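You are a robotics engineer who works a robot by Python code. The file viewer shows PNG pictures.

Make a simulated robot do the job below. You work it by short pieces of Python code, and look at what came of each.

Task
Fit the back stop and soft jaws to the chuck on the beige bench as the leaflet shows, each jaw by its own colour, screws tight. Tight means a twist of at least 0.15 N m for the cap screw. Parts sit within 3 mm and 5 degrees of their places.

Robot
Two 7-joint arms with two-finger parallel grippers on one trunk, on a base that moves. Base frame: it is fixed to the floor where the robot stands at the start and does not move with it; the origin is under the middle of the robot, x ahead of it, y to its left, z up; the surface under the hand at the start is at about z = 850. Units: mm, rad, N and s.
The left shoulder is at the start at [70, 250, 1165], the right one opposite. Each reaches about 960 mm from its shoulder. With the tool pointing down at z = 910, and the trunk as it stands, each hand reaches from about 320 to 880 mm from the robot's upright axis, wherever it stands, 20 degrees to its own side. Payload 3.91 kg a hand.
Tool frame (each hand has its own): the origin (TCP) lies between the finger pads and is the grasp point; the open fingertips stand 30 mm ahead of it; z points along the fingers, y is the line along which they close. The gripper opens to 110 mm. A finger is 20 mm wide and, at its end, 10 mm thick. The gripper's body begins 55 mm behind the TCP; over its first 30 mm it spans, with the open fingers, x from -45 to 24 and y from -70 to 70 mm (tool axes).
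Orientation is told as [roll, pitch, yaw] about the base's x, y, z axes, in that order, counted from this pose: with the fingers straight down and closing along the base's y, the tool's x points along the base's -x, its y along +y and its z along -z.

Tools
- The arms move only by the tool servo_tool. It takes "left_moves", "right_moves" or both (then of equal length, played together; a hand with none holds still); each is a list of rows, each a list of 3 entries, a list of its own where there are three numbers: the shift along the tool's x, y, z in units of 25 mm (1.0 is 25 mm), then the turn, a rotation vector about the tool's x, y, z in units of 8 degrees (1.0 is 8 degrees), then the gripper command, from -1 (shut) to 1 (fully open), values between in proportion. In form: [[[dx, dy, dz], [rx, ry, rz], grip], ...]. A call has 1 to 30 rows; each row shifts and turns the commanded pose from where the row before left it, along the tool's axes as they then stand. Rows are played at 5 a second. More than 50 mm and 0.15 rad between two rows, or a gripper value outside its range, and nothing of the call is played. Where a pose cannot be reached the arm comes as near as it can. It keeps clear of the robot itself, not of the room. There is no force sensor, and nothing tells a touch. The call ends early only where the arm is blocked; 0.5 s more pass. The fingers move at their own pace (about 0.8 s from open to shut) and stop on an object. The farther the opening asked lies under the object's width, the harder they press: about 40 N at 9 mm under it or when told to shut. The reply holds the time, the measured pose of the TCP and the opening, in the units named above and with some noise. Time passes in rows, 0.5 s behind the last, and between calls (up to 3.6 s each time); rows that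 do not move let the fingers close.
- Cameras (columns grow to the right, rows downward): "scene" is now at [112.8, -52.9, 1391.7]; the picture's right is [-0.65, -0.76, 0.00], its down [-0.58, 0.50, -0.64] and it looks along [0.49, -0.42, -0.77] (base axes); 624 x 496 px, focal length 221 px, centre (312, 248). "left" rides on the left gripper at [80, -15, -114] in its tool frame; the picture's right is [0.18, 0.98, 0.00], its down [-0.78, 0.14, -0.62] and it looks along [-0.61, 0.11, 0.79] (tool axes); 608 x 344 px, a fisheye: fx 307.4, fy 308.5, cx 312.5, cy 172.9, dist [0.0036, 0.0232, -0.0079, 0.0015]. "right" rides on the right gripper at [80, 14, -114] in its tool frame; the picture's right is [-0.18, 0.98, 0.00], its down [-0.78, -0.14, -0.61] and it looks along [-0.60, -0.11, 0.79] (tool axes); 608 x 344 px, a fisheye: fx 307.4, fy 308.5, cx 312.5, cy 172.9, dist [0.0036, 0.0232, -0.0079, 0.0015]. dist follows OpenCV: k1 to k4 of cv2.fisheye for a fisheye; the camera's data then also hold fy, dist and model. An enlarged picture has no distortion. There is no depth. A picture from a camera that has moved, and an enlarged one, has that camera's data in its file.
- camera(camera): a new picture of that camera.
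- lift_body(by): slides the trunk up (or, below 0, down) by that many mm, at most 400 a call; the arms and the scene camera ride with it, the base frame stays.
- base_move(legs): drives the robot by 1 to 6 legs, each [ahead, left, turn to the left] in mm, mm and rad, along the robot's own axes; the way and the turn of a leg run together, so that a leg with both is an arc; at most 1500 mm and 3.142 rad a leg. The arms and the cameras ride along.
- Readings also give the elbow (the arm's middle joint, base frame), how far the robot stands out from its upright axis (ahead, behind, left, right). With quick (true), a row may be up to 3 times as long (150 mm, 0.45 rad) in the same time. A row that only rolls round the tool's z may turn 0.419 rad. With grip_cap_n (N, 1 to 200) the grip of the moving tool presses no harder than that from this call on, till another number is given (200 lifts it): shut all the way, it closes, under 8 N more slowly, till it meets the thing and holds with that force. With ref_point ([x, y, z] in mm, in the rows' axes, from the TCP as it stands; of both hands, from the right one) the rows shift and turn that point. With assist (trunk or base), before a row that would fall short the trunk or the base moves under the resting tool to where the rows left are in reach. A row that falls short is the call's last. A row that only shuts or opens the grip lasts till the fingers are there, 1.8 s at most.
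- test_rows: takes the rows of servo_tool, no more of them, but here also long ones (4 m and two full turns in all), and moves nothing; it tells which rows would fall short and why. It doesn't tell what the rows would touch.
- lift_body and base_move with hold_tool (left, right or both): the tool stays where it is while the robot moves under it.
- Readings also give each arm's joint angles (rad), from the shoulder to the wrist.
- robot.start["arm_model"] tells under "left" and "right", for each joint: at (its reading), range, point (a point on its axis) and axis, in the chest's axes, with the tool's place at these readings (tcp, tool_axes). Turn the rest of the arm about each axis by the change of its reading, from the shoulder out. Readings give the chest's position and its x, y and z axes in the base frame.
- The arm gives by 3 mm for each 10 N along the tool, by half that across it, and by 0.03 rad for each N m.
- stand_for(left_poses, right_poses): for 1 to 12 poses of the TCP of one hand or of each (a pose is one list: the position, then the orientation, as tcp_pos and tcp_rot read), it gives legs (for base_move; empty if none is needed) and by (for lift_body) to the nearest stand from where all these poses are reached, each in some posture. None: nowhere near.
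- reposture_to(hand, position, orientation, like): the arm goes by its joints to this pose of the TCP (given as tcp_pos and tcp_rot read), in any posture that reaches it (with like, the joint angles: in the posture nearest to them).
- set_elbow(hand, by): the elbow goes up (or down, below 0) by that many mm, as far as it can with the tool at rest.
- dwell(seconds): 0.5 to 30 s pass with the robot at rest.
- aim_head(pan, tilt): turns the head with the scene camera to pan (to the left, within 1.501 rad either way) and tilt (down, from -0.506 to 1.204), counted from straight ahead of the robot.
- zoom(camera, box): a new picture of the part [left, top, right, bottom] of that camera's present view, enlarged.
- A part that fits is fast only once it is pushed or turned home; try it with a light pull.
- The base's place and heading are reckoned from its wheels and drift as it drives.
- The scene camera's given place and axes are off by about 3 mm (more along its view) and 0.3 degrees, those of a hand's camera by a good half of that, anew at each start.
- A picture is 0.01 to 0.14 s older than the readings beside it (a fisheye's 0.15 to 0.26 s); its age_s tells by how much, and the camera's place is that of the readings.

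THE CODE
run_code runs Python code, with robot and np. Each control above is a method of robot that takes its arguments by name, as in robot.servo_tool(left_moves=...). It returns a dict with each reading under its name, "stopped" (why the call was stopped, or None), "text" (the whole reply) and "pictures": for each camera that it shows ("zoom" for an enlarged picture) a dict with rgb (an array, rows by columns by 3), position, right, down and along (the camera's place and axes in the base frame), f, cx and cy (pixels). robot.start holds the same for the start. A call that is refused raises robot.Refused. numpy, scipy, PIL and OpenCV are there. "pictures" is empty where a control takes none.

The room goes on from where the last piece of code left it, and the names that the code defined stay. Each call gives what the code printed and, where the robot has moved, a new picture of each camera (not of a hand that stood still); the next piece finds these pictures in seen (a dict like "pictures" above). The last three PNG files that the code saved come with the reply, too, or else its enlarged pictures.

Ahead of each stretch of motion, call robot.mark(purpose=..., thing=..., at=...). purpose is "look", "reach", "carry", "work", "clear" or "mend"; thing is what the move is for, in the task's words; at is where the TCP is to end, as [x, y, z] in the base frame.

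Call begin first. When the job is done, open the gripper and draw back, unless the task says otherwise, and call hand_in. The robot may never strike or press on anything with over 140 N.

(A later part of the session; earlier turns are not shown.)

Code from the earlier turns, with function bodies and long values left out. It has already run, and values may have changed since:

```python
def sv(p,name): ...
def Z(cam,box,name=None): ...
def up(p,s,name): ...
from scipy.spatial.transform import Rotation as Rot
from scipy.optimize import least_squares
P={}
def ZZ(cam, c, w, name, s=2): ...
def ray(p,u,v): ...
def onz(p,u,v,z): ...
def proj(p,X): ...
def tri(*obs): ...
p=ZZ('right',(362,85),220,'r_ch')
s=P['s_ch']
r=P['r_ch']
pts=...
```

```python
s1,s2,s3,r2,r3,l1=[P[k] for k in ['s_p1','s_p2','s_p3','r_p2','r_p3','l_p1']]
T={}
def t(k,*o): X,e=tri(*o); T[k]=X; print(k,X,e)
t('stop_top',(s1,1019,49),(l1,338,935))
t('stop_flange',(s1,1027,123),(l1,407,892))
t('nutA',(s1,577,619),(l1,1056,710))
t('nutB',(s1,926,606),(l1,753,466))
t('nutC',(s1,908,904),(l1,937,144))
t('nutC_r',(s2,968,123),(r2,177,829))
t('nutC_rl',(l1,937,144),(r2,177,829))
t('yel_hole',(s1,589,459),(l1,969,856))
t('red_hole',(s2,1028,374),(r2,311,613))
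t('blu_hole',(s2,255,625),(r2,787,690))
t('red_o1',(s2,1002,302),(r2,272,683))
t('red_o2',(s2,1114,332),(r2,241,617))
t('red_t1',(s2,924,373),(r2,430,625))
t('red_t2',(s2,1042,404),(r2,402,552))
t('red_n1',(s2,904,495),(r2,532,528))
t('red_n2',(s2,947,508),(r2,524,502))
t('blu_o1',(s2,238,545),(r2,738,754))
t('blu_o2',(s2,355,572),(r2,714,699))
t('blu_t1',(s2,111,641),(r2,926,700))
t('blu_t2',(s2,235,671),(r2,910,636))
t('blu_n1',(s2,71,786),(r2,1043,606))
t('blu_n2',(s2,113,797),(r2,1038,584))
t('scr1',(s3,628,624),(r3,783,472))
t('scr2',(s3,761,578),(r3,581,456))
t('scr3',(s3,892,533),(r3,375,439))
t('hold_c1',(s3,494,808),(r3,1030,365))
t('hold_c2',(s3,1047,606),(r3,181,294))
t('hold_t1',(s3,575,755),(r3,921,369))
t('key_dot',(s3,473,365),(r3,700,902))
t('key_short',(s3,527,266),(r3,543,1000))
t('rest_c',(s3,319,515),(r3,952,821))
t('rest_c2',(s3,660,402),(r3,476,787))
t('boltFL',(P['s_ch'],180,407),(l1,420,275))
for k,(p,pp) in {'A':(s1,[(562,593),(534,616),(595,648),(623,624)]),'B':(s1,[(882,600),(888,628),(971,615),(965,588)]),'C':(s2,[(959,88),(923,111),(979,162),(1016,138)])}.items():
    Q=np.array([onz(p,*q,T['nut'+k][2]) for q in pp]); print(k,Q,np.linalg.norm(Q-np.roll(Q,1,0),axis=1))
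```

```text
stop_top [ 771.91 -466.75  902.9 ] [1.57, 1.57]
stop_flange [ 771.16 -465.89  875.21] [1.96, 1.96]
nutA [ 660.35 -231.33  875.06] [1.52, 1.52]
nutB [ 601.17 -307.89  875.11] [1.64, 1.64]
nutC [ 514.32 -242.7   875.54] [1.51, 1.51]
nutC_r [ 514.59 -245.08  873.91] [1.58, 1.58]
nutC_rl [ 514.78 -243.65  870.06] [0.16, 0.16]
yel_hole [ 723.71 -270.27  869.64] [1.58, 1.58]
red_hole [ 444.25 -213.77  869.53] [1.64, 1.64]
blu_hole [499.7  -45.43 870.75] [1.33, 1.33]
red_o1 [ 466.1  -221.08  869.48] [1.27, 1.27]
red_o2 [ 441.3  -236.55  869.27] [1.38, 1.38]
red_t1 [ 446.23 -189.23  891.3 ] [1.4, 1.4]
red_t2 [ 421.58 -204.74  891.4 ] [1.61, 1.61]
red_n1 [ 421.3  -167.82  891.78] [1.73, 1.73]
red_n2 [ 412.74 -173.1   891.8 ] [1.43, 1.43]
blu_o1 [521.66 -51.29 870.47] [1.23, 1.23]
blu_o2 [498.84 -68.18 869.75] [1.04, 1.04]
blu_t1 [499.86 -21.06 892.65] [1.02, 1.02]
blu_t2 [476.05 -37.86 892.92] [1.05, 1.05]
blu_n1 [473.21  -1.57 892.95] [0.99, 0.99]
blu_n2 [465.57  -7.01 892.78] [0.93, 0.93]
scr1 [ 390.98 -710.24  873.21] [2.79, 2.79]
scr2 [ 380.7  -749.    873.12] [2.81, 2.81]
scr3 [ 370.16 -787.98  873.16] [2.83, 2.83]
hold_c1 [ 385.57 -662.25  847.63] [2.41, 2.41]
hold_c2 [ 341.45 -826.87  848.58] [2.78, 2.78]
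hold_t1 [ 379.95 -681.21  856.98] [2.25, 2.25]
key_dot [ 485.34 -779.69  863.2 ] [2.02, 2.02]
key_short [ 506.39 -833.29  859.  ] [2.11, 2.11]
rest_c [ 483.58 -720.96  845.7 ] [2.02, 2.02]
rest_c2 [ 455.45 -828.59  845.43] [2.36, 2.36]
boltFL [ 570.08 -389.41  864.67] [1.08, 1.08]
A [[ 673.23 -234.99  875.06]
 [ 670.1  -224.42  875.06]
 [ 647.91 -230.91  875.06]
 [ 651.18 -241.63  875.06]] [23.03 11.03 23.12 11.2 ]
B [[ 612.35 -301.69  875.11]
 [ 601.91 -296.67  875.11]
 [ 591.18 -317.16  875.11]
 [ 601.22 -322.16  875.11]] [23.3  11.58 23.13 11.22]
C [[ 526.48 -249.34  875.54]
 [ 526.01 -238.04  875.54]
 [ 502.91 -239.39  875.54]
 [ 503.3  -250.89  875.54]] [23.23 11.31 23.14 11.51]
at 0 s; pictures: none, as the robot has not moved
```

```python
np.set_printoptions(precision=4,suppress=True,linewidth=150)
for i in range(4):
    r=robot.camera(camera='right'); p=r['pictures']['right']
    print([k for k in r if k not in('text','pictures')] if i==0 else '',p['position'],p['right'],p['along'],r.get('right_tcp_pos'),r.get('right_tcp_rot'))
print(r['text'])
print(robot.start['right_tcp_pos'],robot.start['right_tcp_rot'],robot.start['right_joint angles'])
np.set_printoptions(precision=2,suppress=True,linewidth=150)
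S0=robot.start['pictures']['scene']
for k,uv in {'leafFL':(321,194),'leafFR':(400,168),'leafBack':(301,171),'benchFL':(156,204),'benchNL':(163,369),'benchNR':(497,221),'far':(250,181)}.items(): print(k,onz(S0,*uv,850))
o,d=ray(S0,300,108); print(o,d,[o+d*t for t in (800,850,900)])
for pose in [[772,-467,908,0,0,-0.8],[724,-270,900,0,0,-3.1],[500,-45,900,0,0,-1],[370,-788,895,0,0,-1.5]]:
    print(robot.stand_for(right_poses=[pose])['text'])
```

```text
['stopped', 'taken'] [ 271.  -497.1 1312.8] [0.1768 0.9842 0.    ] [ 0.6057 -0.1087 -0.7882] None None
 [ 271.  -497.1 1312.8] [0.1768 0.9842 0.    ] [ 0.6057 -0.1087 -0.7882] None None
 [ 271.  -497.1 1312.8] [0.1768 0.9842 0.    ] [ 0.6057 -0.1087 -0.7882] None None
 [ 271.  -497.1 1312.8] [0.1768 0.9842 0.    ] [ 0.6057 -0.1087 -0.7882] None None
taken
[349.9, -510.4, 1201.0] [0.001, 0.0, 0.001] [0.658, 1.792, -0.129, 2.028, -1.15, 1.958, -2.69]
leafFL [ 650.49 -561.72  850.  ]
leafFR [ 560.11 -969.77  850.  ]
leafBack [ 836.31 -607.67  850.  ]
benchFL [1015.73  -37.77  850.  ]
benchNL [407.68 124.13 850.  ]
benchNR [ 124.52 -932.79  850.  ]
far [ 916.78 -391.62  850.  ]
[ 112.8  -52.9 1391.7] [ 0.75 -0.58 -0.3 ] [array([ 714.97, -520.79, 1149.89]), array([ 752.6 , -550.03, 1134.77]), array([ 790.24, -579.28, 1119.66])]
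legs: [[75.0, 0.0, 0.0], [0.0, 0.0, 0.262]]
by: 0.0
legs: [[75.0, 0.0, 0.0]]
by: 0.0
legs: []
by: 0.0
legs: []
by: 0.0
at 0 s; pictures: scene
```

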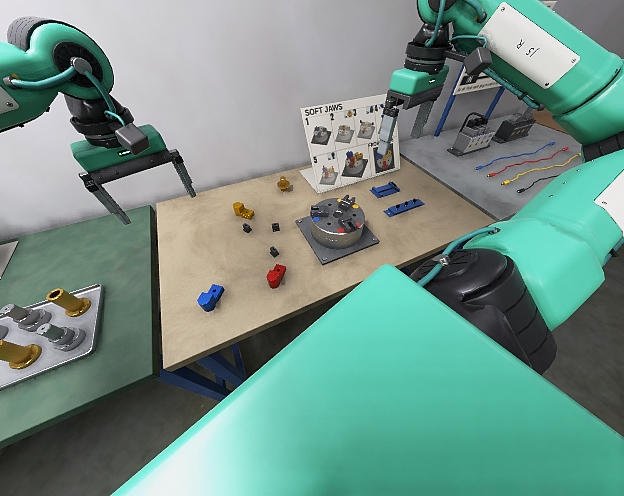

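```python
R0=np.diag([-1.,1,-1])
def Rrpy(rpy): return Rot.from_euler('xyz',rpy).as_matrix()@R0
def Ryaw(deg): return Rrpy([0,0,np.radians(deg)])
def rpy(R): return Rot.from_matrix(R@R0).as_euler('xyz')
ST={'last':robot.start}
CMD={h:(np.array(robot.start[h+'_tcp_pos'],float),Rrpy(robot.start[h+'_tcp_rot'])) for h in('left','right')}
GR={'left':1.0,'right':1.0}
def gcmd(mm): return float(np.clip(mm/55.-1,-1,1))
def rows_from(poses,start):
    p,R=start; rows=[]
    for q,Q,g in poses:
        rows.append([[float(x) for x in R.T@(q-p)/25],[float(x) for x in Rot.from_matrix(R.T@Q).as_rotvec()/np.radians(8)],float(g)]); p,R=q,Q
    return rows
def line(start,q,yaw0,yaw1,n,g=1):
    return [(start+(np.array(q)-start)*i/n,Ryaw(yaw0+(yaw1-yaw0)*i/n),g) for i in range(1,n+1)]
p0=CMD['right'][0]
for yw in(-45,-90):
    ps=line(p0,[772,-467,1010],0,yw,14)+line(np.array([772,-467,1010.]),[772,-467,908],yw,yw,4)
    r=robot.test_rows(right_moves=rows_from(ps,CMD['right'])); print(r)
```

```text
{'stopped': None, 'text': 'right hand would fall short: row 14, 15, 16, 17, 18 (row 14: joint 1, 2 at its end (1 is at the shoulder); short by 22.0 mm and 0.035 rad; another posture of the arm reaches the last pose; with assist the robot looks for a place from which the rows are in reach)', 'right hand would fall short': 'row 14, 15, 16, 17, 18 (row 14: joint 1, 2 at its end (1 is at the shoulder); short by 22.0 mm and 0.035 rad; another posture of the arm reaches the last pose; with assist the robot looks for a place from which the rows are in reach)', 'pictures': {}}
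{'stopped': None, 'text': 'right hand would fall short: row 14, 15, 16, 17, 18 (row 14: joint 1, 2 at its end (1 is at the shoulder); short by 22.0 mm and 0.07 rad; another posture of the arm reaches the last pose; with assist the robot looks for a place from which the rows are in reach)', 'right hand would fall short': 'row 14, 15, 16, 17, 18 (row 14: joint 1, 2 at its end (1 is at the shoulder); short by 22.0 mm and 0.07 rad; another posture of the arm reaches the last pose; with assist the robot looks for a place from which the rows are in reach)', 'pictures': {}}
at 0 s; pictures: scene
```

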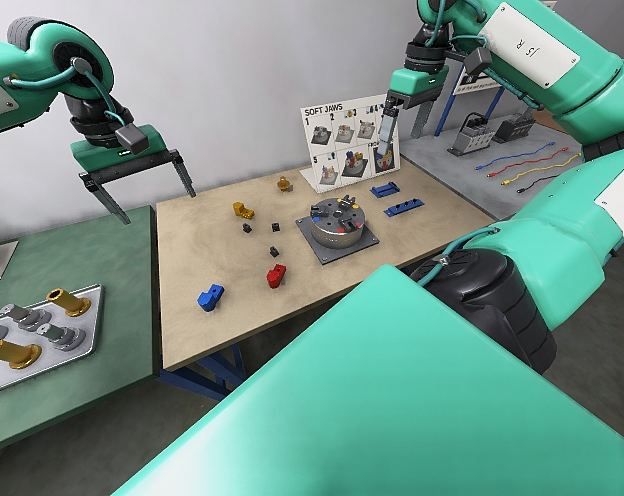

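```python
AM=robot.start['arm_model']
def fk(h,q,chest=(3.4,-2.3,1165.),hd=0.):
    m=AM[h]; R=np.eye(3); t=np.zeros(3); pts=[]
    for i in range(7):
        a=np.array(m['axis'][i]);a=a/np.linalg.norm(a); c=np.array(m['point'][i])
        pts.append(R@c+t)
        Ri=Rot.from_rotvec(a*(q[i]-m['at'][i])).as_matrix()
        t=R@(c-Ri@c)+t; R=R@Ri
    C=Rot.from_euler('z',hd).as_matrix()
    return C@(R@np.array(m['tcp'])+t)+chest, C@R@np.array(m['tool_axes']).T, [C@p+chest for p in pts]
def ik(h,p,R,q0,chest=(3.4,-2.3,1165.),hd=0.,ez=None,w=0.5):
    rg=np.array(AM[h]['range']); q0=np.array(q0,float)
    def f(q):
        a,B,pts=fk(h,q,chest,hd)
        r=list(a-p)+list(200*Rot.from_matrix(B@R.T).as_rotvec())+list(w*(q-q0))
        if ez is not None: r.append(0.05*(pts[3][2]-ez))
        return r
    s=least_squares(f,np.clip(q0,rg[:,0]+1e-3,rg[:,1]-1e-3),bounds=(rg[:,0],rg[:,1]))
    a,B,pts=fk(h,s.x,chest,hd); return s.x,np.linalg.norm(s.fun[:6]),pts[3]
q0=[1.9,0.6,1.4,1.2,-1.3,1.6,-1]
for ch,hd in [((3.4,-2.3,1165.),0),((78,-2.3,1165.),0),((70,-90,1165.),-0.26),((40,-150,1165.),-0.26)]:
  print(ch,hd)
  for nm,p,yw in [('stop',(772,-467,908),-90),('chuck',(458,-457,980),-90),('redslot',(361,-431,975),-195),('yelslot',(484,-553,975),-75),('bluslot',(528,-386,975),-315),('yjaw',(740,-262,900),-170),('bjaw',(485,-25,900),-235),('scr',(370,-788,895),-90)]:
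    best=None
    for s3_ in (1.4,-1.4):
      for s5 in (1.3,-1.3):
        for s6 in (1.6,-1.6):
          q,e,el=ik('right',np.array(p,float),Ryaw(yw),[1.7,0.7,s3_,1.3,s5,s6,0],ch,hd,ez=1200)
          if e<2 and s3_==1.4 or (e<2 and best is None): 
              if best is None or abs(el[2]-1200)<abs(best[2][2]-1200): best=(q,e,el)
    print(' ',nm,best)
```

```text
(3.4, -2.3, 1165.0) 0
  stop (array([ 1.68,  0.04,  2.22,  0.69, -2.16, -1.27,  0.97]), np.float64(0.010327466156507223), array([ 467.93, -280.01, 1197.98]))
  chuck (array([ 2.08,  1.43, -2.11,  2.03,  1.62, -1.5 ,  2.15]), np.float64(0.013393897318271149), array([ 138.64, -643.61, 1193.29]))
  redslot (array([ 2.08, -0.4 ,  2.07,  2.33,  1.38,  1.06, -1.49]), np.float64(1.04405976211516), array([ 400.96, -109.69, 1342.18]))
  yelslot (array([ 1.66, -0.21,  1.67,  1.79,  1.5 ,  1.47,  2.88]), np.float64(0.004573383091132173), array([ 463.49, -184.69, 1199.91]))
  bluslot (array([ 1.78,  1.18, -1.83,  1.91,  1.63, -1.48, -0.07]), np.float64(0.003408712135358221), array([ 236.57, -612.83, 1197.22]))
  yjaw (array([ 1.79, -0.4 ,  2.28,  1.11,  1.07,  1.14, -0.7 ]), np.float64(0.20807051539674437), array([ 437.36, -107.65, 1236.89]))
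  bjaw (array([ 1.67,  0.37, -1.89,  1.91,  1.57, -1.27, -0.66]), np.float64(0.002850161088152594), array([ 448.14, -377.39, 1198.8 ]))
  scr (array([1.68, 0.45, 1.88, 1.37, 1.39, 1.25, 2.94]), np.float64(0.005337607355767564), array([ 421.14, -439.41, 1199.67]))
(78, -2.3, 1165.0) 0
  stop (array([ 1.67, -0.18,  1.96,  1.15, -1.82, -1.28,  0.65]), np.float64(0.0022773315307299787), array([ 539.89, -196.33, 1199.41]))
  chuck (array([-1.15,  1.51,  1.18,  2.23, -1.57,  1.61, -0.97]), np.float64(0.07492089321721675), array([ 142.4 , -650.39, 1157.34]))
  redslot (array([ 1.9 , -0.4 ,  1.86,  2.5 ,  1.5 ,  1.24, -1.78]), np.float64(1.3652944318948512), array([ 501.31, -111.28, 1283.32]))
  yelslot (array([ 1.66, -0.2 ,  1.66,  1.99,  1.52,  1.47,  2.68]), np.float64(0.004416911262368936), array([ 538.66, -188.21, 1199.93]))
  bluslot (array([ 1.89,  1.33, -1.94,  2.14,  1.61, -1.48,  0.  ]), np.float64(0.006126046820887428), array([ 254.22, -634.01, 1195.94]))
  yjaw (array([ 2.01, -0.4 ,  2.57,  1.46, -2.2 , -0.91,  2.35]), np.float64(1.1259862335530204), array([ 488.59, -103.64, 1309.19]))
  bjaw (array([ 1.67,  0.37, -1.89,  2.11,  1.51, -1.28, -0.45]), np.float64(0.0028299345671512575), array([ 522.77, -377.26, 1198.96]))
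  scr (array([1.68, 0.49, 1.85, 1.51, 1.44, 1.25, 2.75]), np.float64(0.004791078587484525), array([ 486.53, -455.56, 1199.77]))
(70, -90, 1165.0) -0.26
  stop (array([ 1.67,  0.28, -2.08,  0.87,  1.97, -1.28,  1.82]), np.float64(0.007117729678990328), array([ 421.63, -536.68, 1196.82]))
  chuck (array([ 1.72,  1.02, -1.74,  2.15,  1.62, -1.49,  2.43]), np.float64(0.004843872210700002), array([ 201.95, -723.44, 1198.14]))
  redslot (array([ 1.77,  1.14, -1.8 ,  2.44, -1.55,  1.48,  1.29]), np.float64(0.006420482066706886), array([ 154.64, -736.58, 1199.89]))
  yelslot (array([ 1.75,  1.12, -1.8 ,  1.96,  1.62, -1.48,  1.88]), np.float64(0.004209278461807349), array([ 162.73, -734.94, 1197.62]))
  bluslot (array([ 1.68,  0.75, -1.71,  1.97,  1.62, -1.48,  0.17]), np.float64(0.00246868095462398), array([ 297.81, -674.65, 1198.57]))
  yjaw (array([ 1.67,  0.09, -1.99,  1.09, -1.28,  1.26,  0.5 ]), np.float64(0.004235174699960481), array([ 451.1 , -467.01, 1198.01]))
  bjaw (array([ 1.67, -0.13, -1.85,  1.73, -1.51,  1.26,  2.54]), np.float64(0.008365032094232517), array([ 468.25, -378.22, 1200.46]))
  scr (array([ 1.67, -0.05,  1.89,  1.7 ,  1.51,  1.25,  2.84]), np.float64(0.0048998348076234885), array([ 456.81, -446.61, 1199.83]))
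(40, -150, 1165.0) -0.26
  stop (array([ 1.67,  0.1 , -2.19,  0.7 ,  2.12, -1.28,  1.8 ]), np.float64(0.015877965054357485), array([ 420.11, -530.73, 1195.49]))
  chuck (array([ 1.69,  0.84, -1.71,  2.09,  1.62, -1.49,  2.56]), np.float64(0.004907845140704536), array([ 237.65, -753.6 , 1198.54]))
  redslot (array([ 1.71,  0.92, -1.73,  2.39, -1.55,  1.47,  1.47]), np.float64(0.00648056906357541), array([ 210.41, -767.58, 1200.06]))
  yelslot (array([ 1.71,  0.97, -1.76,  1.95,  1.62, -1.48,  2.01]), np.float64(0.004152411559585729), array([ 190.24, -776.56, 1198.13]))
  bluslot (array([ 1.67,  0.58, -1.7 ,  1.88,  1.63, -1.48,  0.24]), np.float64(0.0023399945739108995), array([ 320.29, -691.21, 1198.72]))
  yjaw (array([ 1.67, -0.11, -2.09,  0.85, -1.12,  1.25,  0.43]), np.float64(0.009154029018766469), array([ 437.7 , -447.22, 1197.12]))
  bjaw (array([ 1.68, -0.29, -1.86,  1.5 , -1.44,  1.26,  2.45]), np.float64(0.008039611959690116), array([ 438.27, -375.44, 1200.68]))
  scr (array([ 1.67, -0.22,  1.9 ,  1.8 ,  1.54,  1.25,  2.89]), np.float64(0.005046610816177483), array([ 437.95, -442.36, 1199.86]))
at 0 s; pictures: none, as the robot has not moved
```

```python
qc=np.array(robot.start['right_joint angles'])
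for tgt,ez in [((490,-470,1090),1200),((490,-470,1090),1130),((490,-470,1090),1300)]:
    q,e,el=ik('right',np.array(tgt,float),Ryaw(-45),[1.5,1.1,-1.4,1.8,-1.3,1.7,-1.8],ez=ez); print(q,e,el)
    for s_ in np.linspace(0,1,6):
        a,B,pts=fk('right',qc+(q-qc)*s_); print('   ',a,np.degrees(rpy(B)),pts[3])
for ez in (1100,1150,1200,1250):
    print(ik('right',np.array((772,-467,908.)),Ryaw(-60),[1.6,0.6,-1.8,0.8,-1.2,1.4,-2],ez=ez))
```

```text
[ 1.9   1.36 -1.65  1.88 -1.43  1.78 -1.82] 0.0011134580685324888 [ 169.04 -636.61 1199.19]
    [ 346.79 -508.73 1204.53] [-0.17 -0.25  0.06] [  33.27 -640.67 1246.18]
    [ 367.63 -517.83 1167.18] [  4.53   0.2  -11.34] [  45.42 -647.44 1208.84]
    [ 396.54 -512.52 1134.14] [  6.98   2.01 -20.68] [  70.87 -650.15 1182.51]
    [ 429.37 -497.74 1109.4 ] [  6.67   3.51 -28.79] [ 104.26 -648.98 1171.28]
    [ 461.65 -480.79 1094.6 ] [  3.97   3.2  -36.65] [ 139.17 -644.31 1177.01]
    [ 490. -470. 1090.] [ -0.   0. -45.] [ 169.04 -636.61 1199.19]
[ 1.17  1.29 -0.78  1.88 -1.55  1.98 -1.81] 0.00115861279293039 [ 190.93 -630.15 1130.91]
    [ 346.79 -508.73 1204.53] [-0.17 -0.25  0.06] [  33.27 -640.67 1246.18]
    [ 369.17 -517.65 1176.07] [  1.95  -0.19 -10.57] [  54.27 -647.64 1211.08]
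    [ 395.76 -517.53 1148.67] [  3.04   0.61 -20.27] [  81.83 -650.04 1180.88]
    [ 425.62 -508.84 1124.27] [  2.92   1.38 -29.13] [ 114.77 -647.87 1156.85]
    [ 457.49 -492.54 1104.37] [  1.75   1.37 -37.33] [ 151.67 -641.19 1139.97]
    [ 490. -470. 1090.] [ -0.   0. -45.] [ 190.93 -630.15 1130.91]
[ 2.65  1.23 -2.57  1.88 -1.26  1.54 -1.88] 0.04916983526912604 [ 152.61 -622.86 1286.59]
    [ 346.79 -508.73 1204.53] [-0.17 -0.25  0.06] [  33.27 -640.67 1246.18]
    [ 375.78 -505.69 1150.12] [ 9.12  0.93 -9.72] [  50.2  -648.84 1196.53]
    [ 416.5  -477.19 1110.12] [ 13.55   4.2  -16.01] [  90.41 -649.9  1173.5 ]
    [ 454.44 -445.3  1088.24] [ 12.12   6.56 -22.11] [ 133.93 -644.88 1185.12]
    [ 480.78 -436.4  1081.56] [  6.31   5.57 -31.28] [ 159.89 -635.38 1227.54]
    [ 490.03 -469.98 1090.01] [ -0.01   0.   -45.  ] [ 152.61 -622.86 1286.59]
(array([ 1.35,  0.61, -1.22,  0.69, -1.85,  1.58, -2.05]), np.float64(0.0024918968950121113), array([ 401.48, -465.06, 1101.34]))
(array([ 1.53,  0.63, -1.75,  0.69, -1.44,  1.42, -2.04]), np.float64(0.0004242368799574769), array([ 405.18, -468.44, 1150.29]))
(array([ 1.7 ,  0.56, -2.3 ,  0.69, -0.97,  1.26, -2.1 ]), np.float64(0.0038705554684624914), array([ 415.97, -448.81, 1198.99]))
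(array([ 1.76,  0.5 , -2.57,  0.69, -0.71,  1.2 , -2.16]), np.float64(0.13571706459852298), array([ 423.31, -430.89, 1218.51]))
at 0 s; pictures: none, as the robot has not moved
```

```python
def upd(r):
    ST['last']=r; return r
def meas(h='right',r=None):
    r=r or ST['last']; return np.array(r[h+'_tcp_pos'],float),Rrpy(r[h+'_tcp_rot'])
def show(h='right'):
    r=ST['last']; print('stopped',r['stopped'],'t',r['time'],'pos',r[h+'_tcp_pos'],'rot',np.degrees(r[h+'_tcp_rot']),'gap',r[h+'_finger_gap'],'q',r[h+'_joint angles'],'elbow',r[h+'_elbow'],'cmd',CMD[h][0],np.degrees(rpy(CMD[h][1])))
tgt=np.array([500,-470,1080.])
q,e,el=ik('right',tgt,Ryaw(-45),[1.6,1.3,-1.4,1.8,-1.45,1.8,-1.8],ez=1180); print(q,el)
robot.mark(purpose='reach',thing='back stop',at=[772,-467,910])
r=upd(robot.reposture_to(hand='right',position=tgt.tolist(),orientation=[0,0,float(np.radians(-45))],like=q.tolist()))
CMD['right']=(tgt,Ryaw(-45)); print(r['text']); show()
```

```text
[ 1.66  1.34 -1.4   1.86 -1.48  1.81 -1.82] [ 180.5  -634.67 1179.94]
time: 3.5
left_tcp_pos: [553.1, -51.5, 1147.6]
left_tcp_rot: [0.003, 0.0, 0.002]
left_finger_gap: 110.1
left_joint angles: [1.937, 0.187, -1.592, 1.501, -1.216, 1.641, -1.817]
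left_elbow: [444.0, 303.7, 1307.1]
right_tcp_pos: [500.1, -470.8, 1080.2]
right_tcp_rot: [0.005, 0.003, -0.785]
right_finger_gap: 110.2
right_joint angles: [1.677, 1.346, -1.405, 1.869, -1.466, 1.817, -1.817]
right_elbow: [178.8, -633.8, 1179.5]
trunk travel left (down, up): [-600.0, 340.0]
robot x, y, heading: [0.0, -1.4, -0.001]
stands out: [601.0, 290.0, 366.0, 710.0]
chest position: [4.3, -1.9, 1164.5]
chest axes: [[1.0, 0.0, -0.0036], [0.0, 1.0, 0.0018], [0.0036, -0.0018, 1.0]]
head pan, tilt: [-0.709, 0.869]
stopped None t 3.5 pos [500.1, -470.8, 1080.2] rot [  0.29   0.17 -44.98] gap 110.2 q [1.677, 1.346, -1.405, 1.869, -1.466, 1.817, -1.817] elbow [178.8, -633.8, 1179.5] cmd [ 500. -470. 1080.] [  0.   0. -45.]
at 4 s; pictures: scene, right
```

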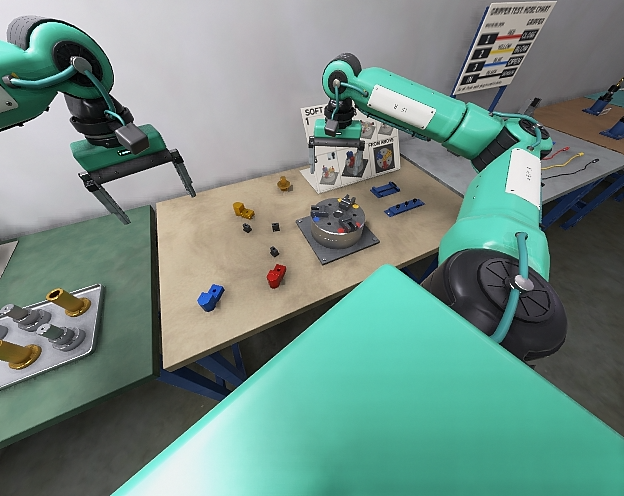

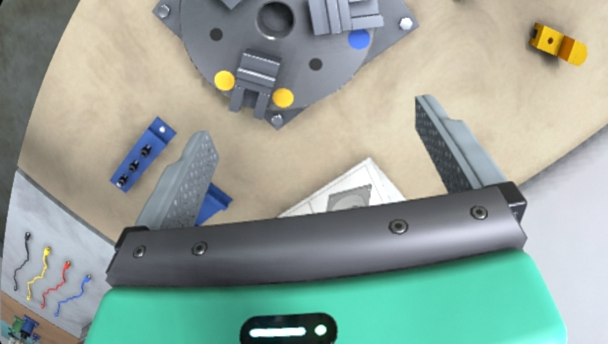

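```python
ZZ('scene',(375,152),70,'s_leaf2')
ZZ('right',(290,60),230,'r1_ch')
ZZ('right',(345,25),102,'r1_blue')
for k in ('r1_ch','r1_blue'):
    p=P[k]; print(p['position'],p['f'],p['cx'],p['cy'])
```

```text
Traceback (most recent call last):
  File "code12", line 3, in <module>
    ZZ('right',(290,60),230,'r1_ch')
    ~~^^^^^^^^^^^^^^^^^^^^^^^^^^^^^^
  File "code3", line 10, in ZZ
    p=Z(cam,[c[0]-w/2,c[1]-w*asp/2,c[0]+w/2,c[1]+w*asp/2]); p['s']=s; P[name]=p
  File "code2", line 3, in Z
    p=robot.zoom(camera=cam,box=[float(b) for b in box])['pictures']['zoom']
      ~~~~~~~~~~^^^^^^^^^^^^^^^^^^^^^^^^^^^^^^^^^^^^^^^^
Refused: -5.065789473684205 is not a number from 0 to 344
at 4 s; pictures: s_leaf2.png
```

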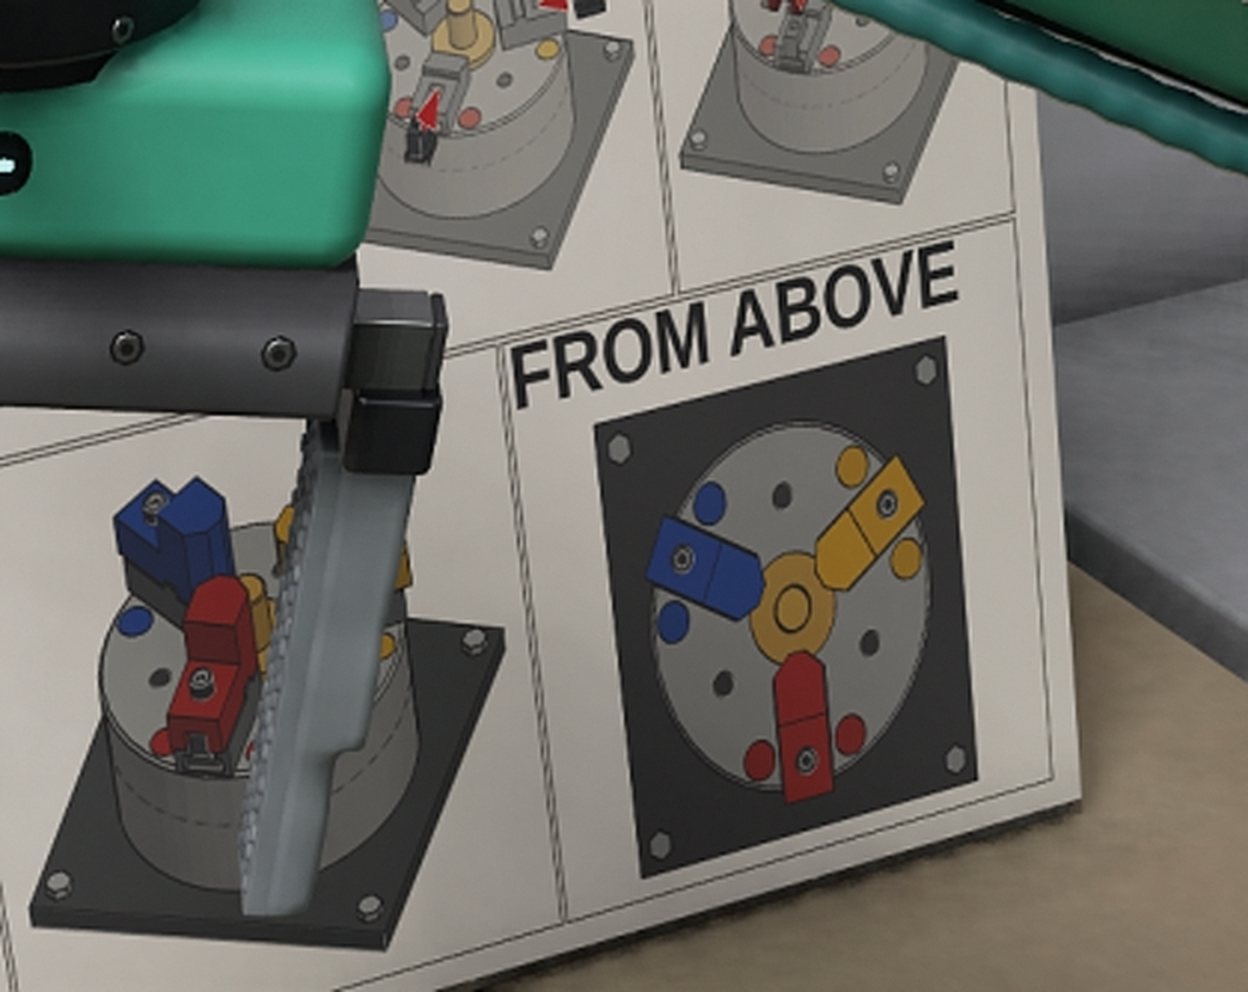

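```python
def ZZ(cam,c,w,name,s=2,save=True):
    W,H=(624,496) if cam=='scene' else (608,344)
    h=w*496/624 if cam=='scene' else min(w,H)
    l=np.clip(c[0]-w/2,0,W-w); t_=np.clip(c[1]-h/2,0,H-h)
    p=Z(cam,[l,t_,l+w,t_+h]); p['s']=s; P[name]=p; p['cam']=cam; p['read']=ST['last']
    if save: up(p,s,name+'.png')
    return p
ZZ('right',(290,60),230,'r1_ch')
ZZ('right',(345,25),102,'r1_blue')
ZZ('right',(255,80),102,'r1_yel')
for k in ('r1_ch','r1_blue'):
    p=P[k]; print(p['position'],p['f'],p['cx'],p['cy'],p['along'])
```

```text
[ 453.1 -403.9 1191.8] 686.6 369.5 466.6 [ 0.35 -0.5  -0.79]
[ 453.1 -403.9 1191.8] 1488.9 121.9 956.4 [ 0.35 -0.5  -0.79]
at 4 s; pictures: r1_ch.png, r1_blue.png, r1_yel.png
```

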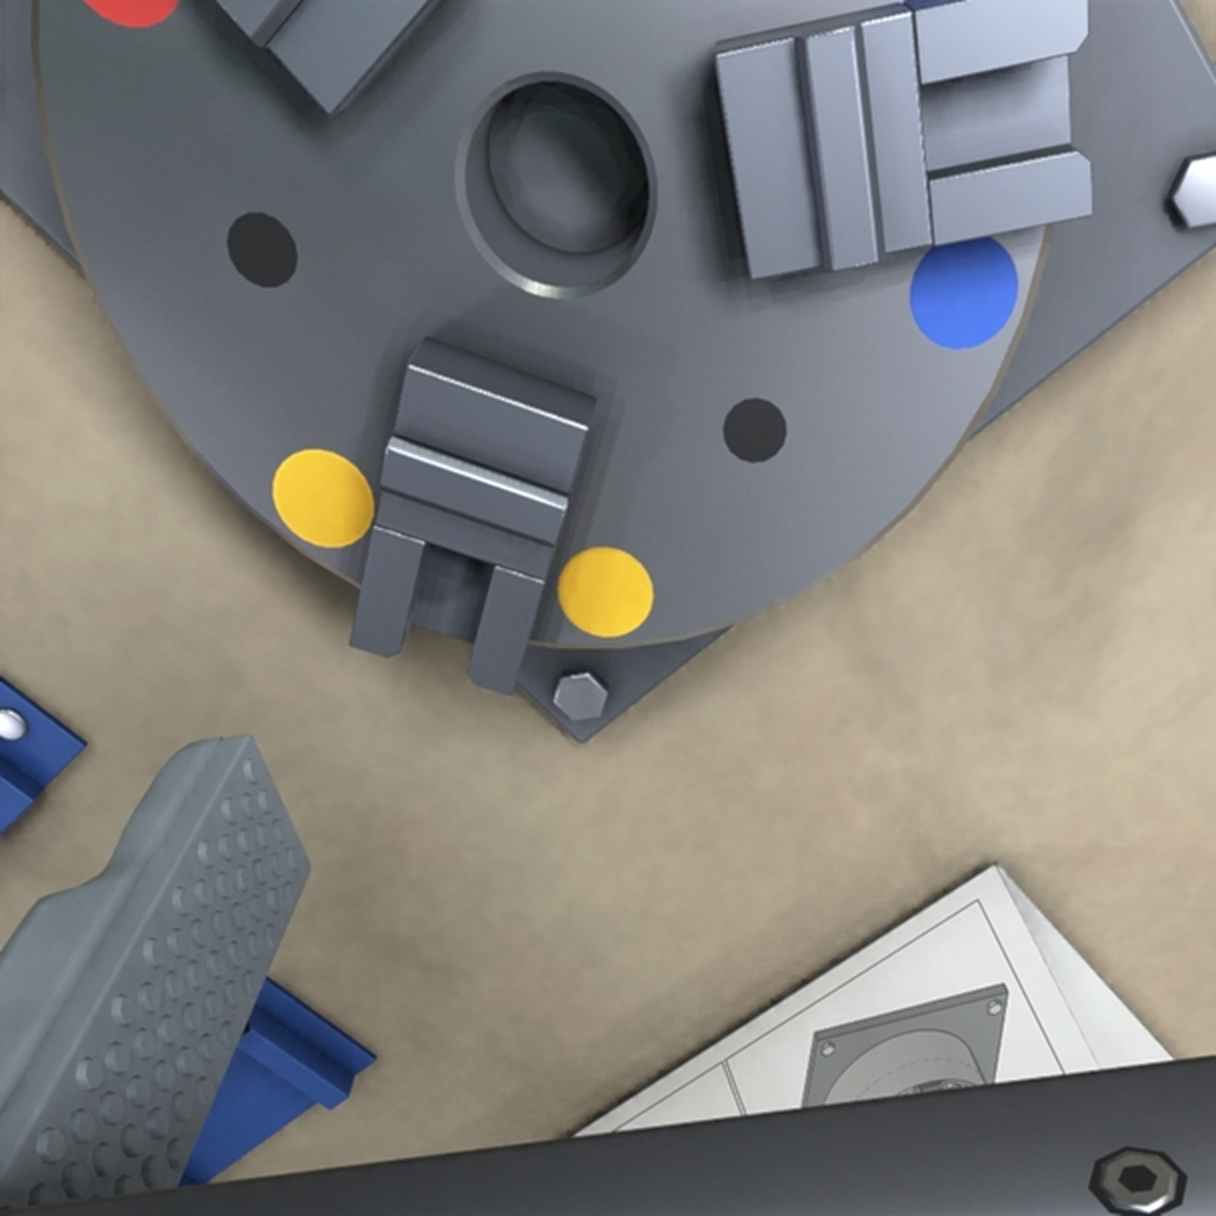

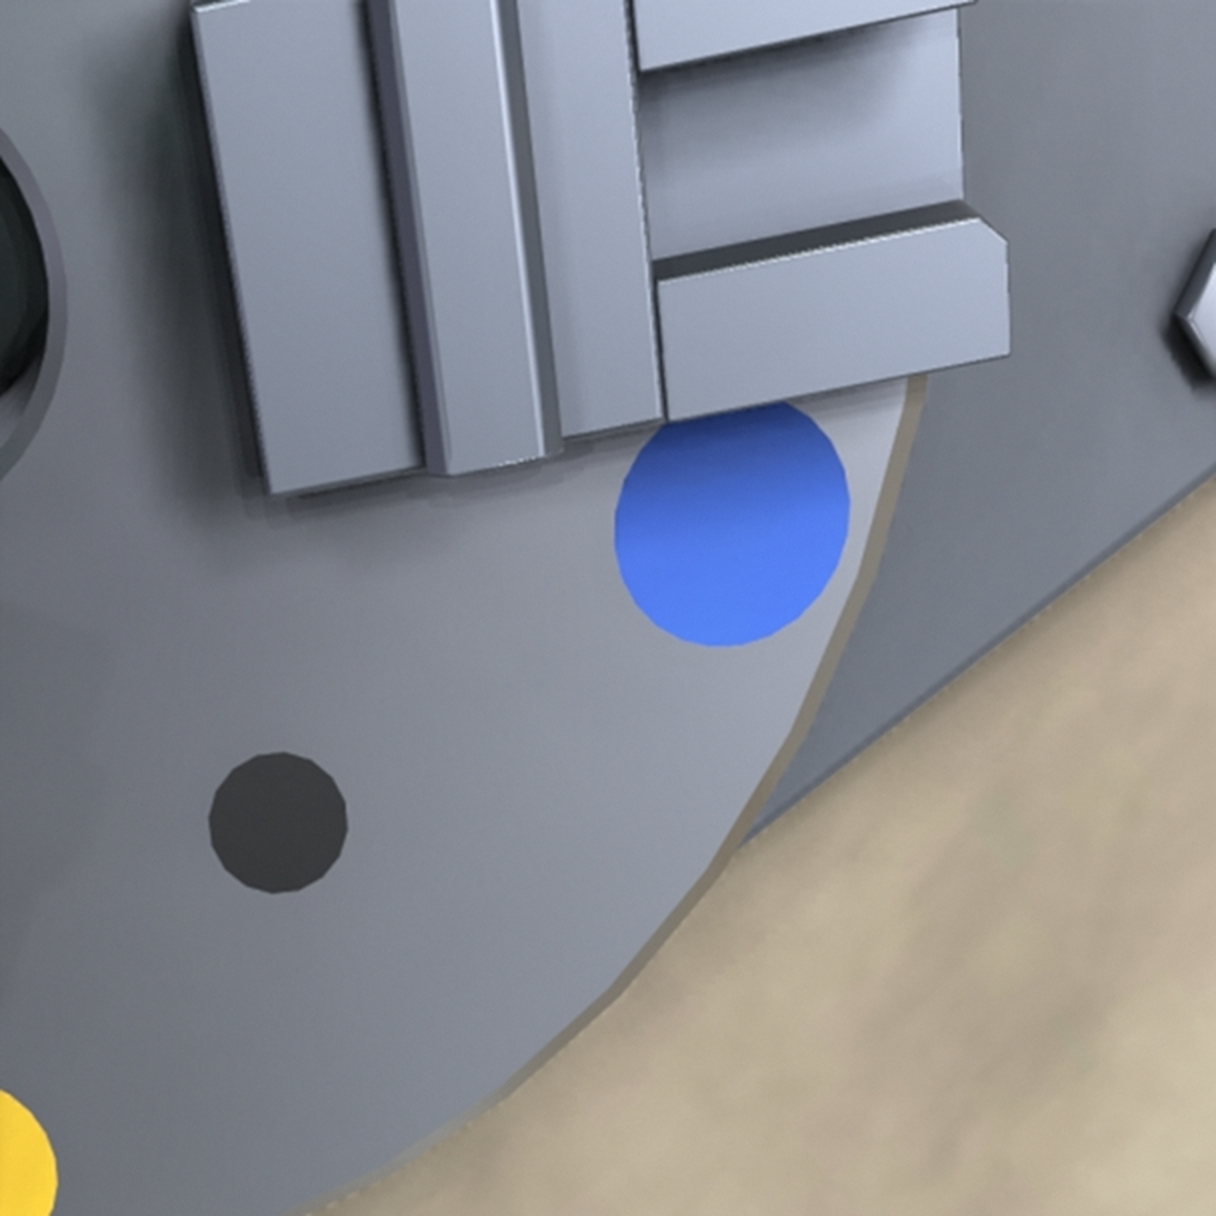

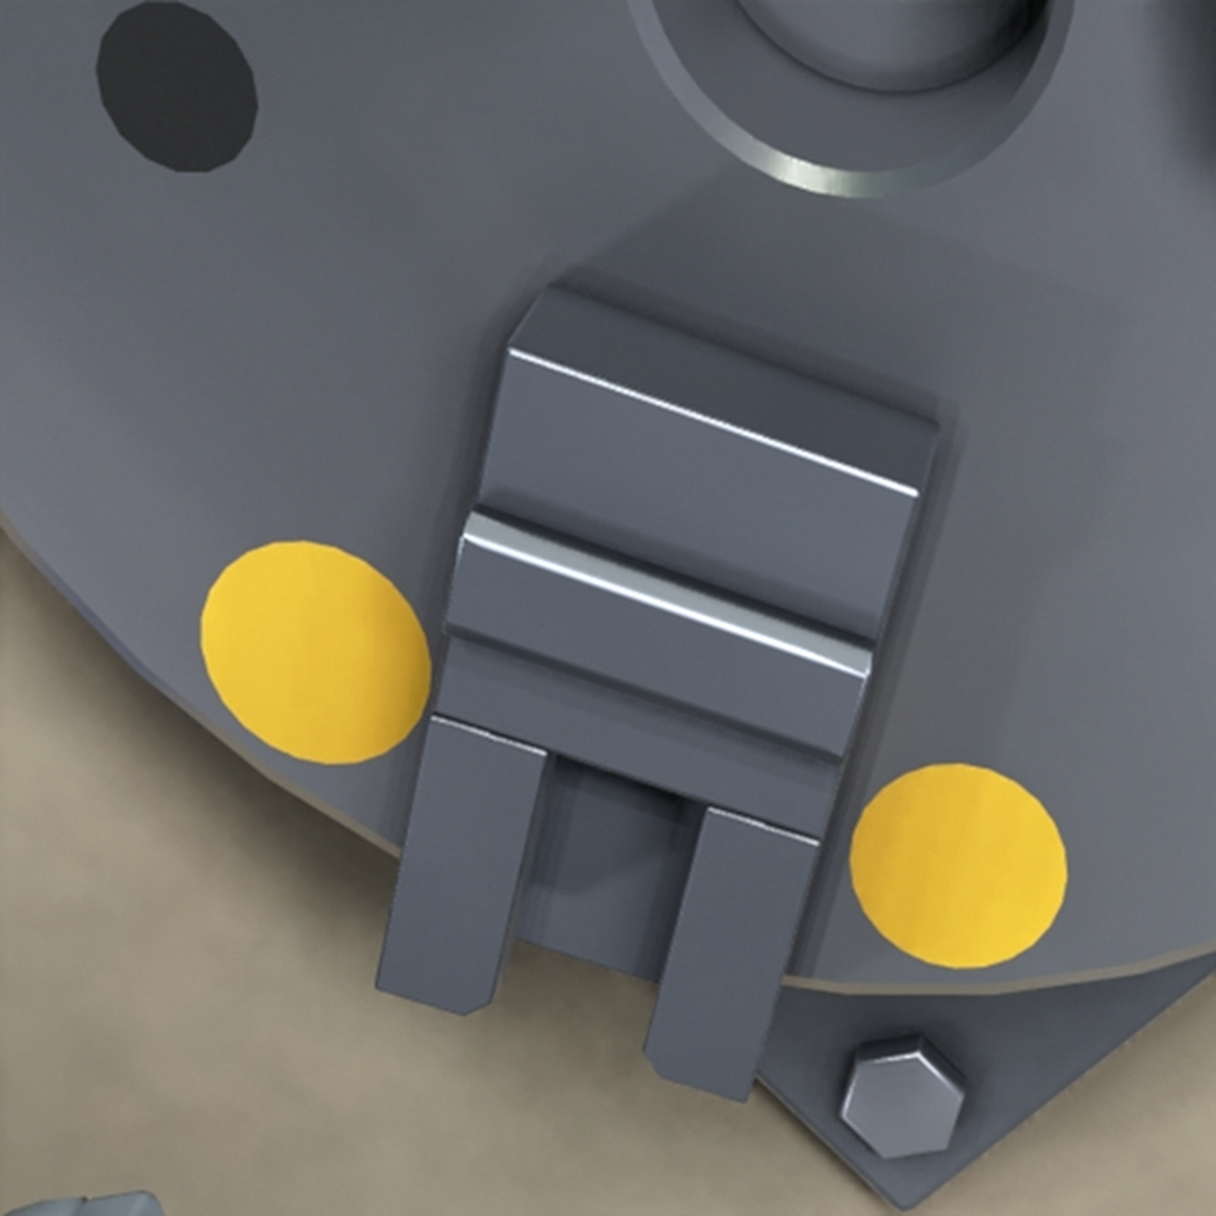

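```python
def camR(p): return np.array([p['right'],p['down'],p['along']]).T
np.set_printoptions(precision=4,suppress=True,linewidth=150)
for p,r in [(P['r_ch'],robot.start),(P['r1_ch'],ST['last']),(seen['right'],ST['last'])]:
    a,R=meas('right',r); print(R.T@(p['position']-a),Rot.from_matrix(R.T@camR(p)).as_rotvec())
print(seen['scene']['position'],seen['scene']['along'],S0['position'],S0['along'])
np.set_printoptions(precision=2,suppress=True,linewidth=150)
ZZ('right',(555,45),102,'r1_yj');ZZ('right',(145,155),102,'r1_scr')
```

```text
[  78.8867   13.4907 -111.7866] [-0.4818 -0.5782  1.6775]
[  80.8683   14.6601 -111.286 ] [-0.4823 -0.5802  1.6788]
[  80.8683   14.6601 -111.286 ] [-0.4823 -0.5802  1.6788]
[ 113.7  -52.8 1391.4] [ 0.4879 -0.419  -0.7658] [ 112.8  -52.9 1391.7] [ 0.4883 -0.4189 -0.7655]
at 4 s; pictures: r1_yj.png, r1_scr.png
```

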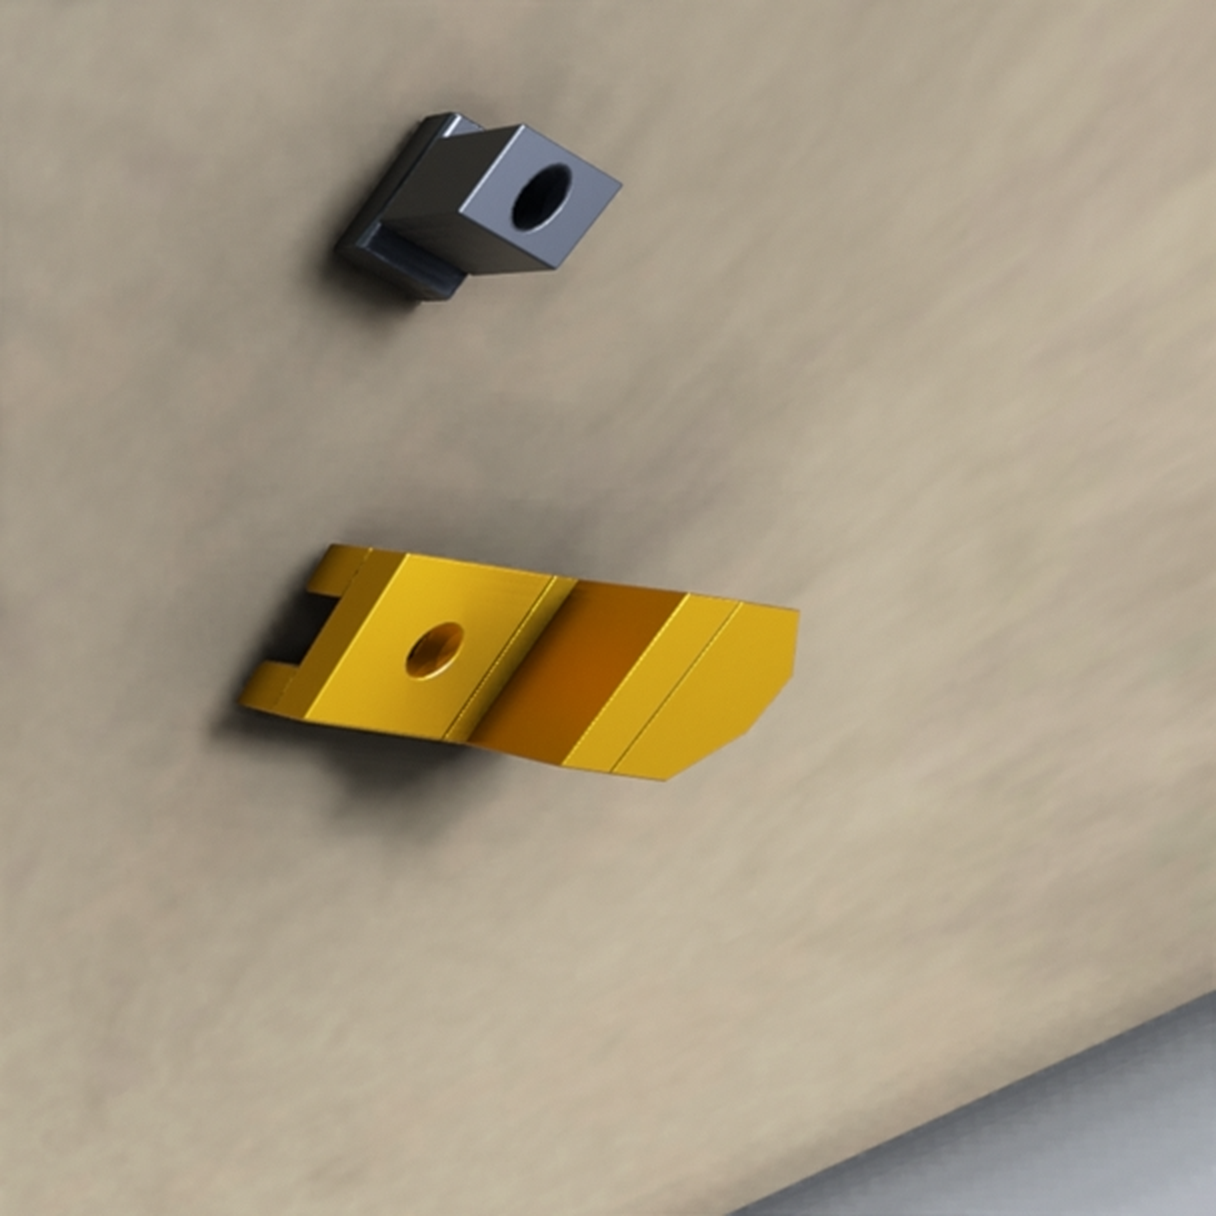

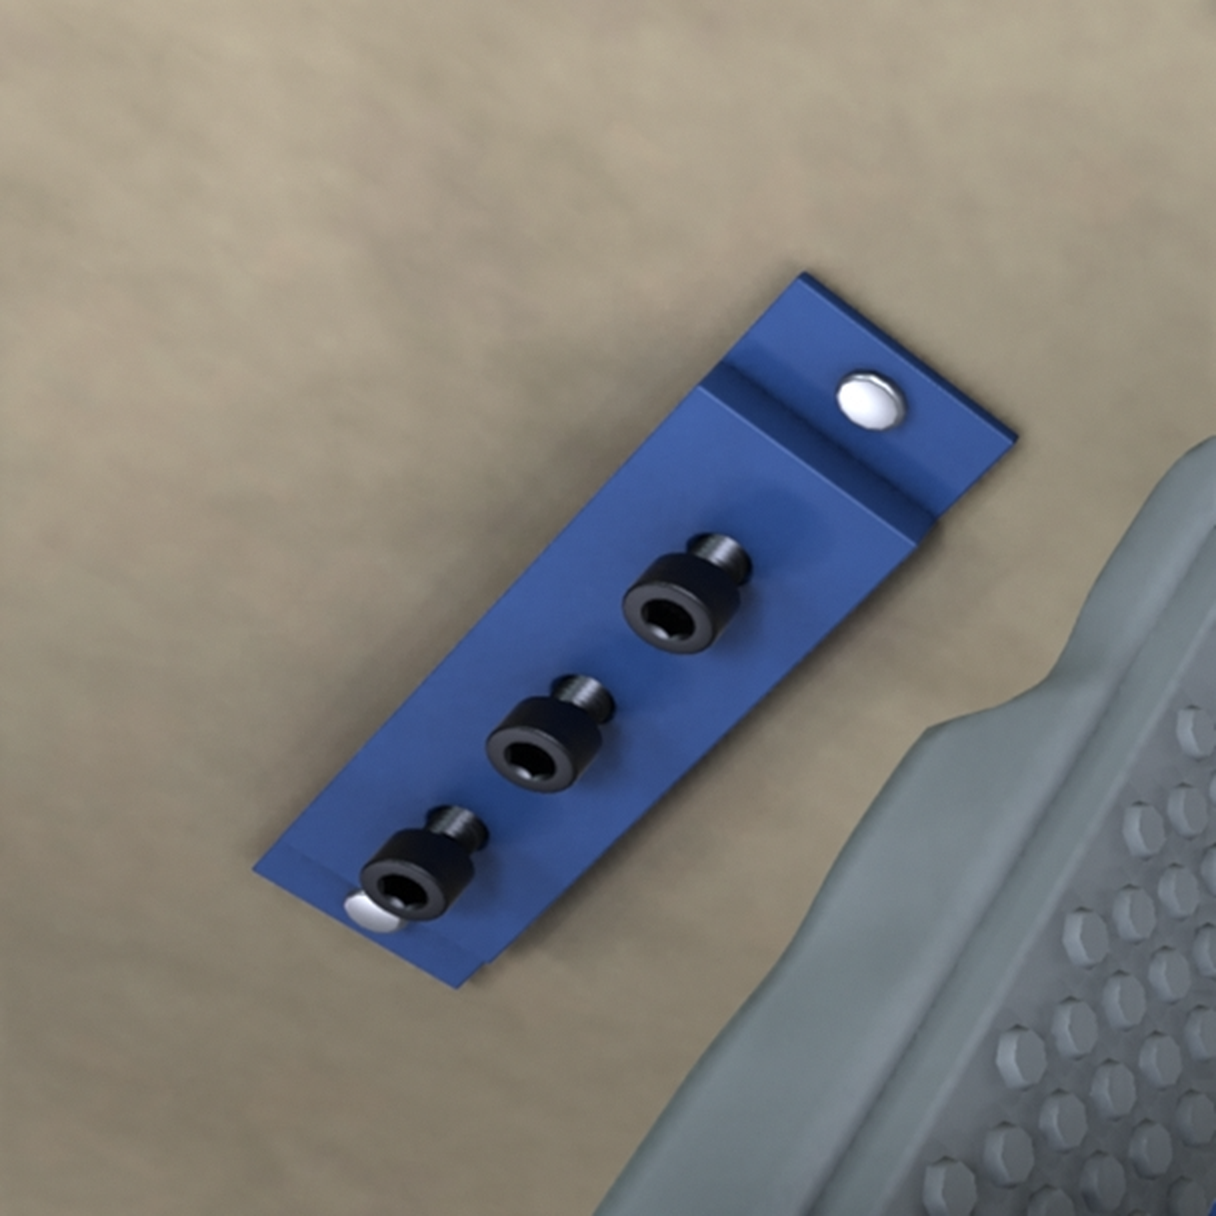

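```python
np.set_printoptions(precision=4,suppress=True,linewidth=170)
for i in range(5):
    r=upd(robot.dwell(seconds=0.5)); p=robot.camera(camera='right')['pictures']['right']
    print(r['right_tcp_pos'],r['right_tcp_rot'],r['right_joint angles'],r['chest position'],p['position'],p['along'],p['right'])
np.set_printoptions(precision=2,suppress=True,linewidth=150)
```

```text
[500.2, -470.9, 1080.2] [0.005, 0.003, -0.785] [1.677, 1.346, -1.405, 1.869, -1.466, 1.817, -1.817] [4.3, -1.9, 1164.5] [ 453.2 -404.1 1191.8] [ 0.3512 -0.5032 -0.7896] [0.8224 0.5689 0.0032]
[500.2, -470.9, 1080.2] [0.005, 0.003, -0.785] [1.677, 1.346, -1.405, 1.869, -1.466, 1.817, -1.817] [4.3, -1.9, 1164.5] [ 453.2 -404.1 1191.8] [ 0.3512 -0.5032 -0.7896] [0.8224 0.5689 0.0031]
[500.2, -470.9, 1080.2] [0.005, 0.003, -0.785] [1.677, 1.346, -1.405, 1.869, -1.466, 1.817, -1.817] [4.3, -1.9, 1164.5] [ 453.2 -404.1 1191.8] [ 0.3512 -0.5032 -0.7896] [0.8223 0.569  0.0031]
[500.2, -470.9, 1080.2] [0.005, 0.003, -0.785] [1.677, 1.346, -1.405, 1.869, -1.466, 1.817, -1.817] [4.3, -1.9, 1164.5] [ 453.2 -404.1 1191.8] [ 0.3512 -0.5032 -0.7896] [0.8224 0.569  0.0031]
[500.2, -470.9, 1080.2] [0.005, 0.003, -0.785] [1.677, 1.346, -1.405, 1.869, -1.466, 1.817, -1.817] [4.3, -1.9, 1164.5] [ 453.2 -404.1 1191.8] [ 0.3512 -0.5032 -0.7896] [0.8224 0.569  0.0031]
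at 6 s; pictures: scene
```

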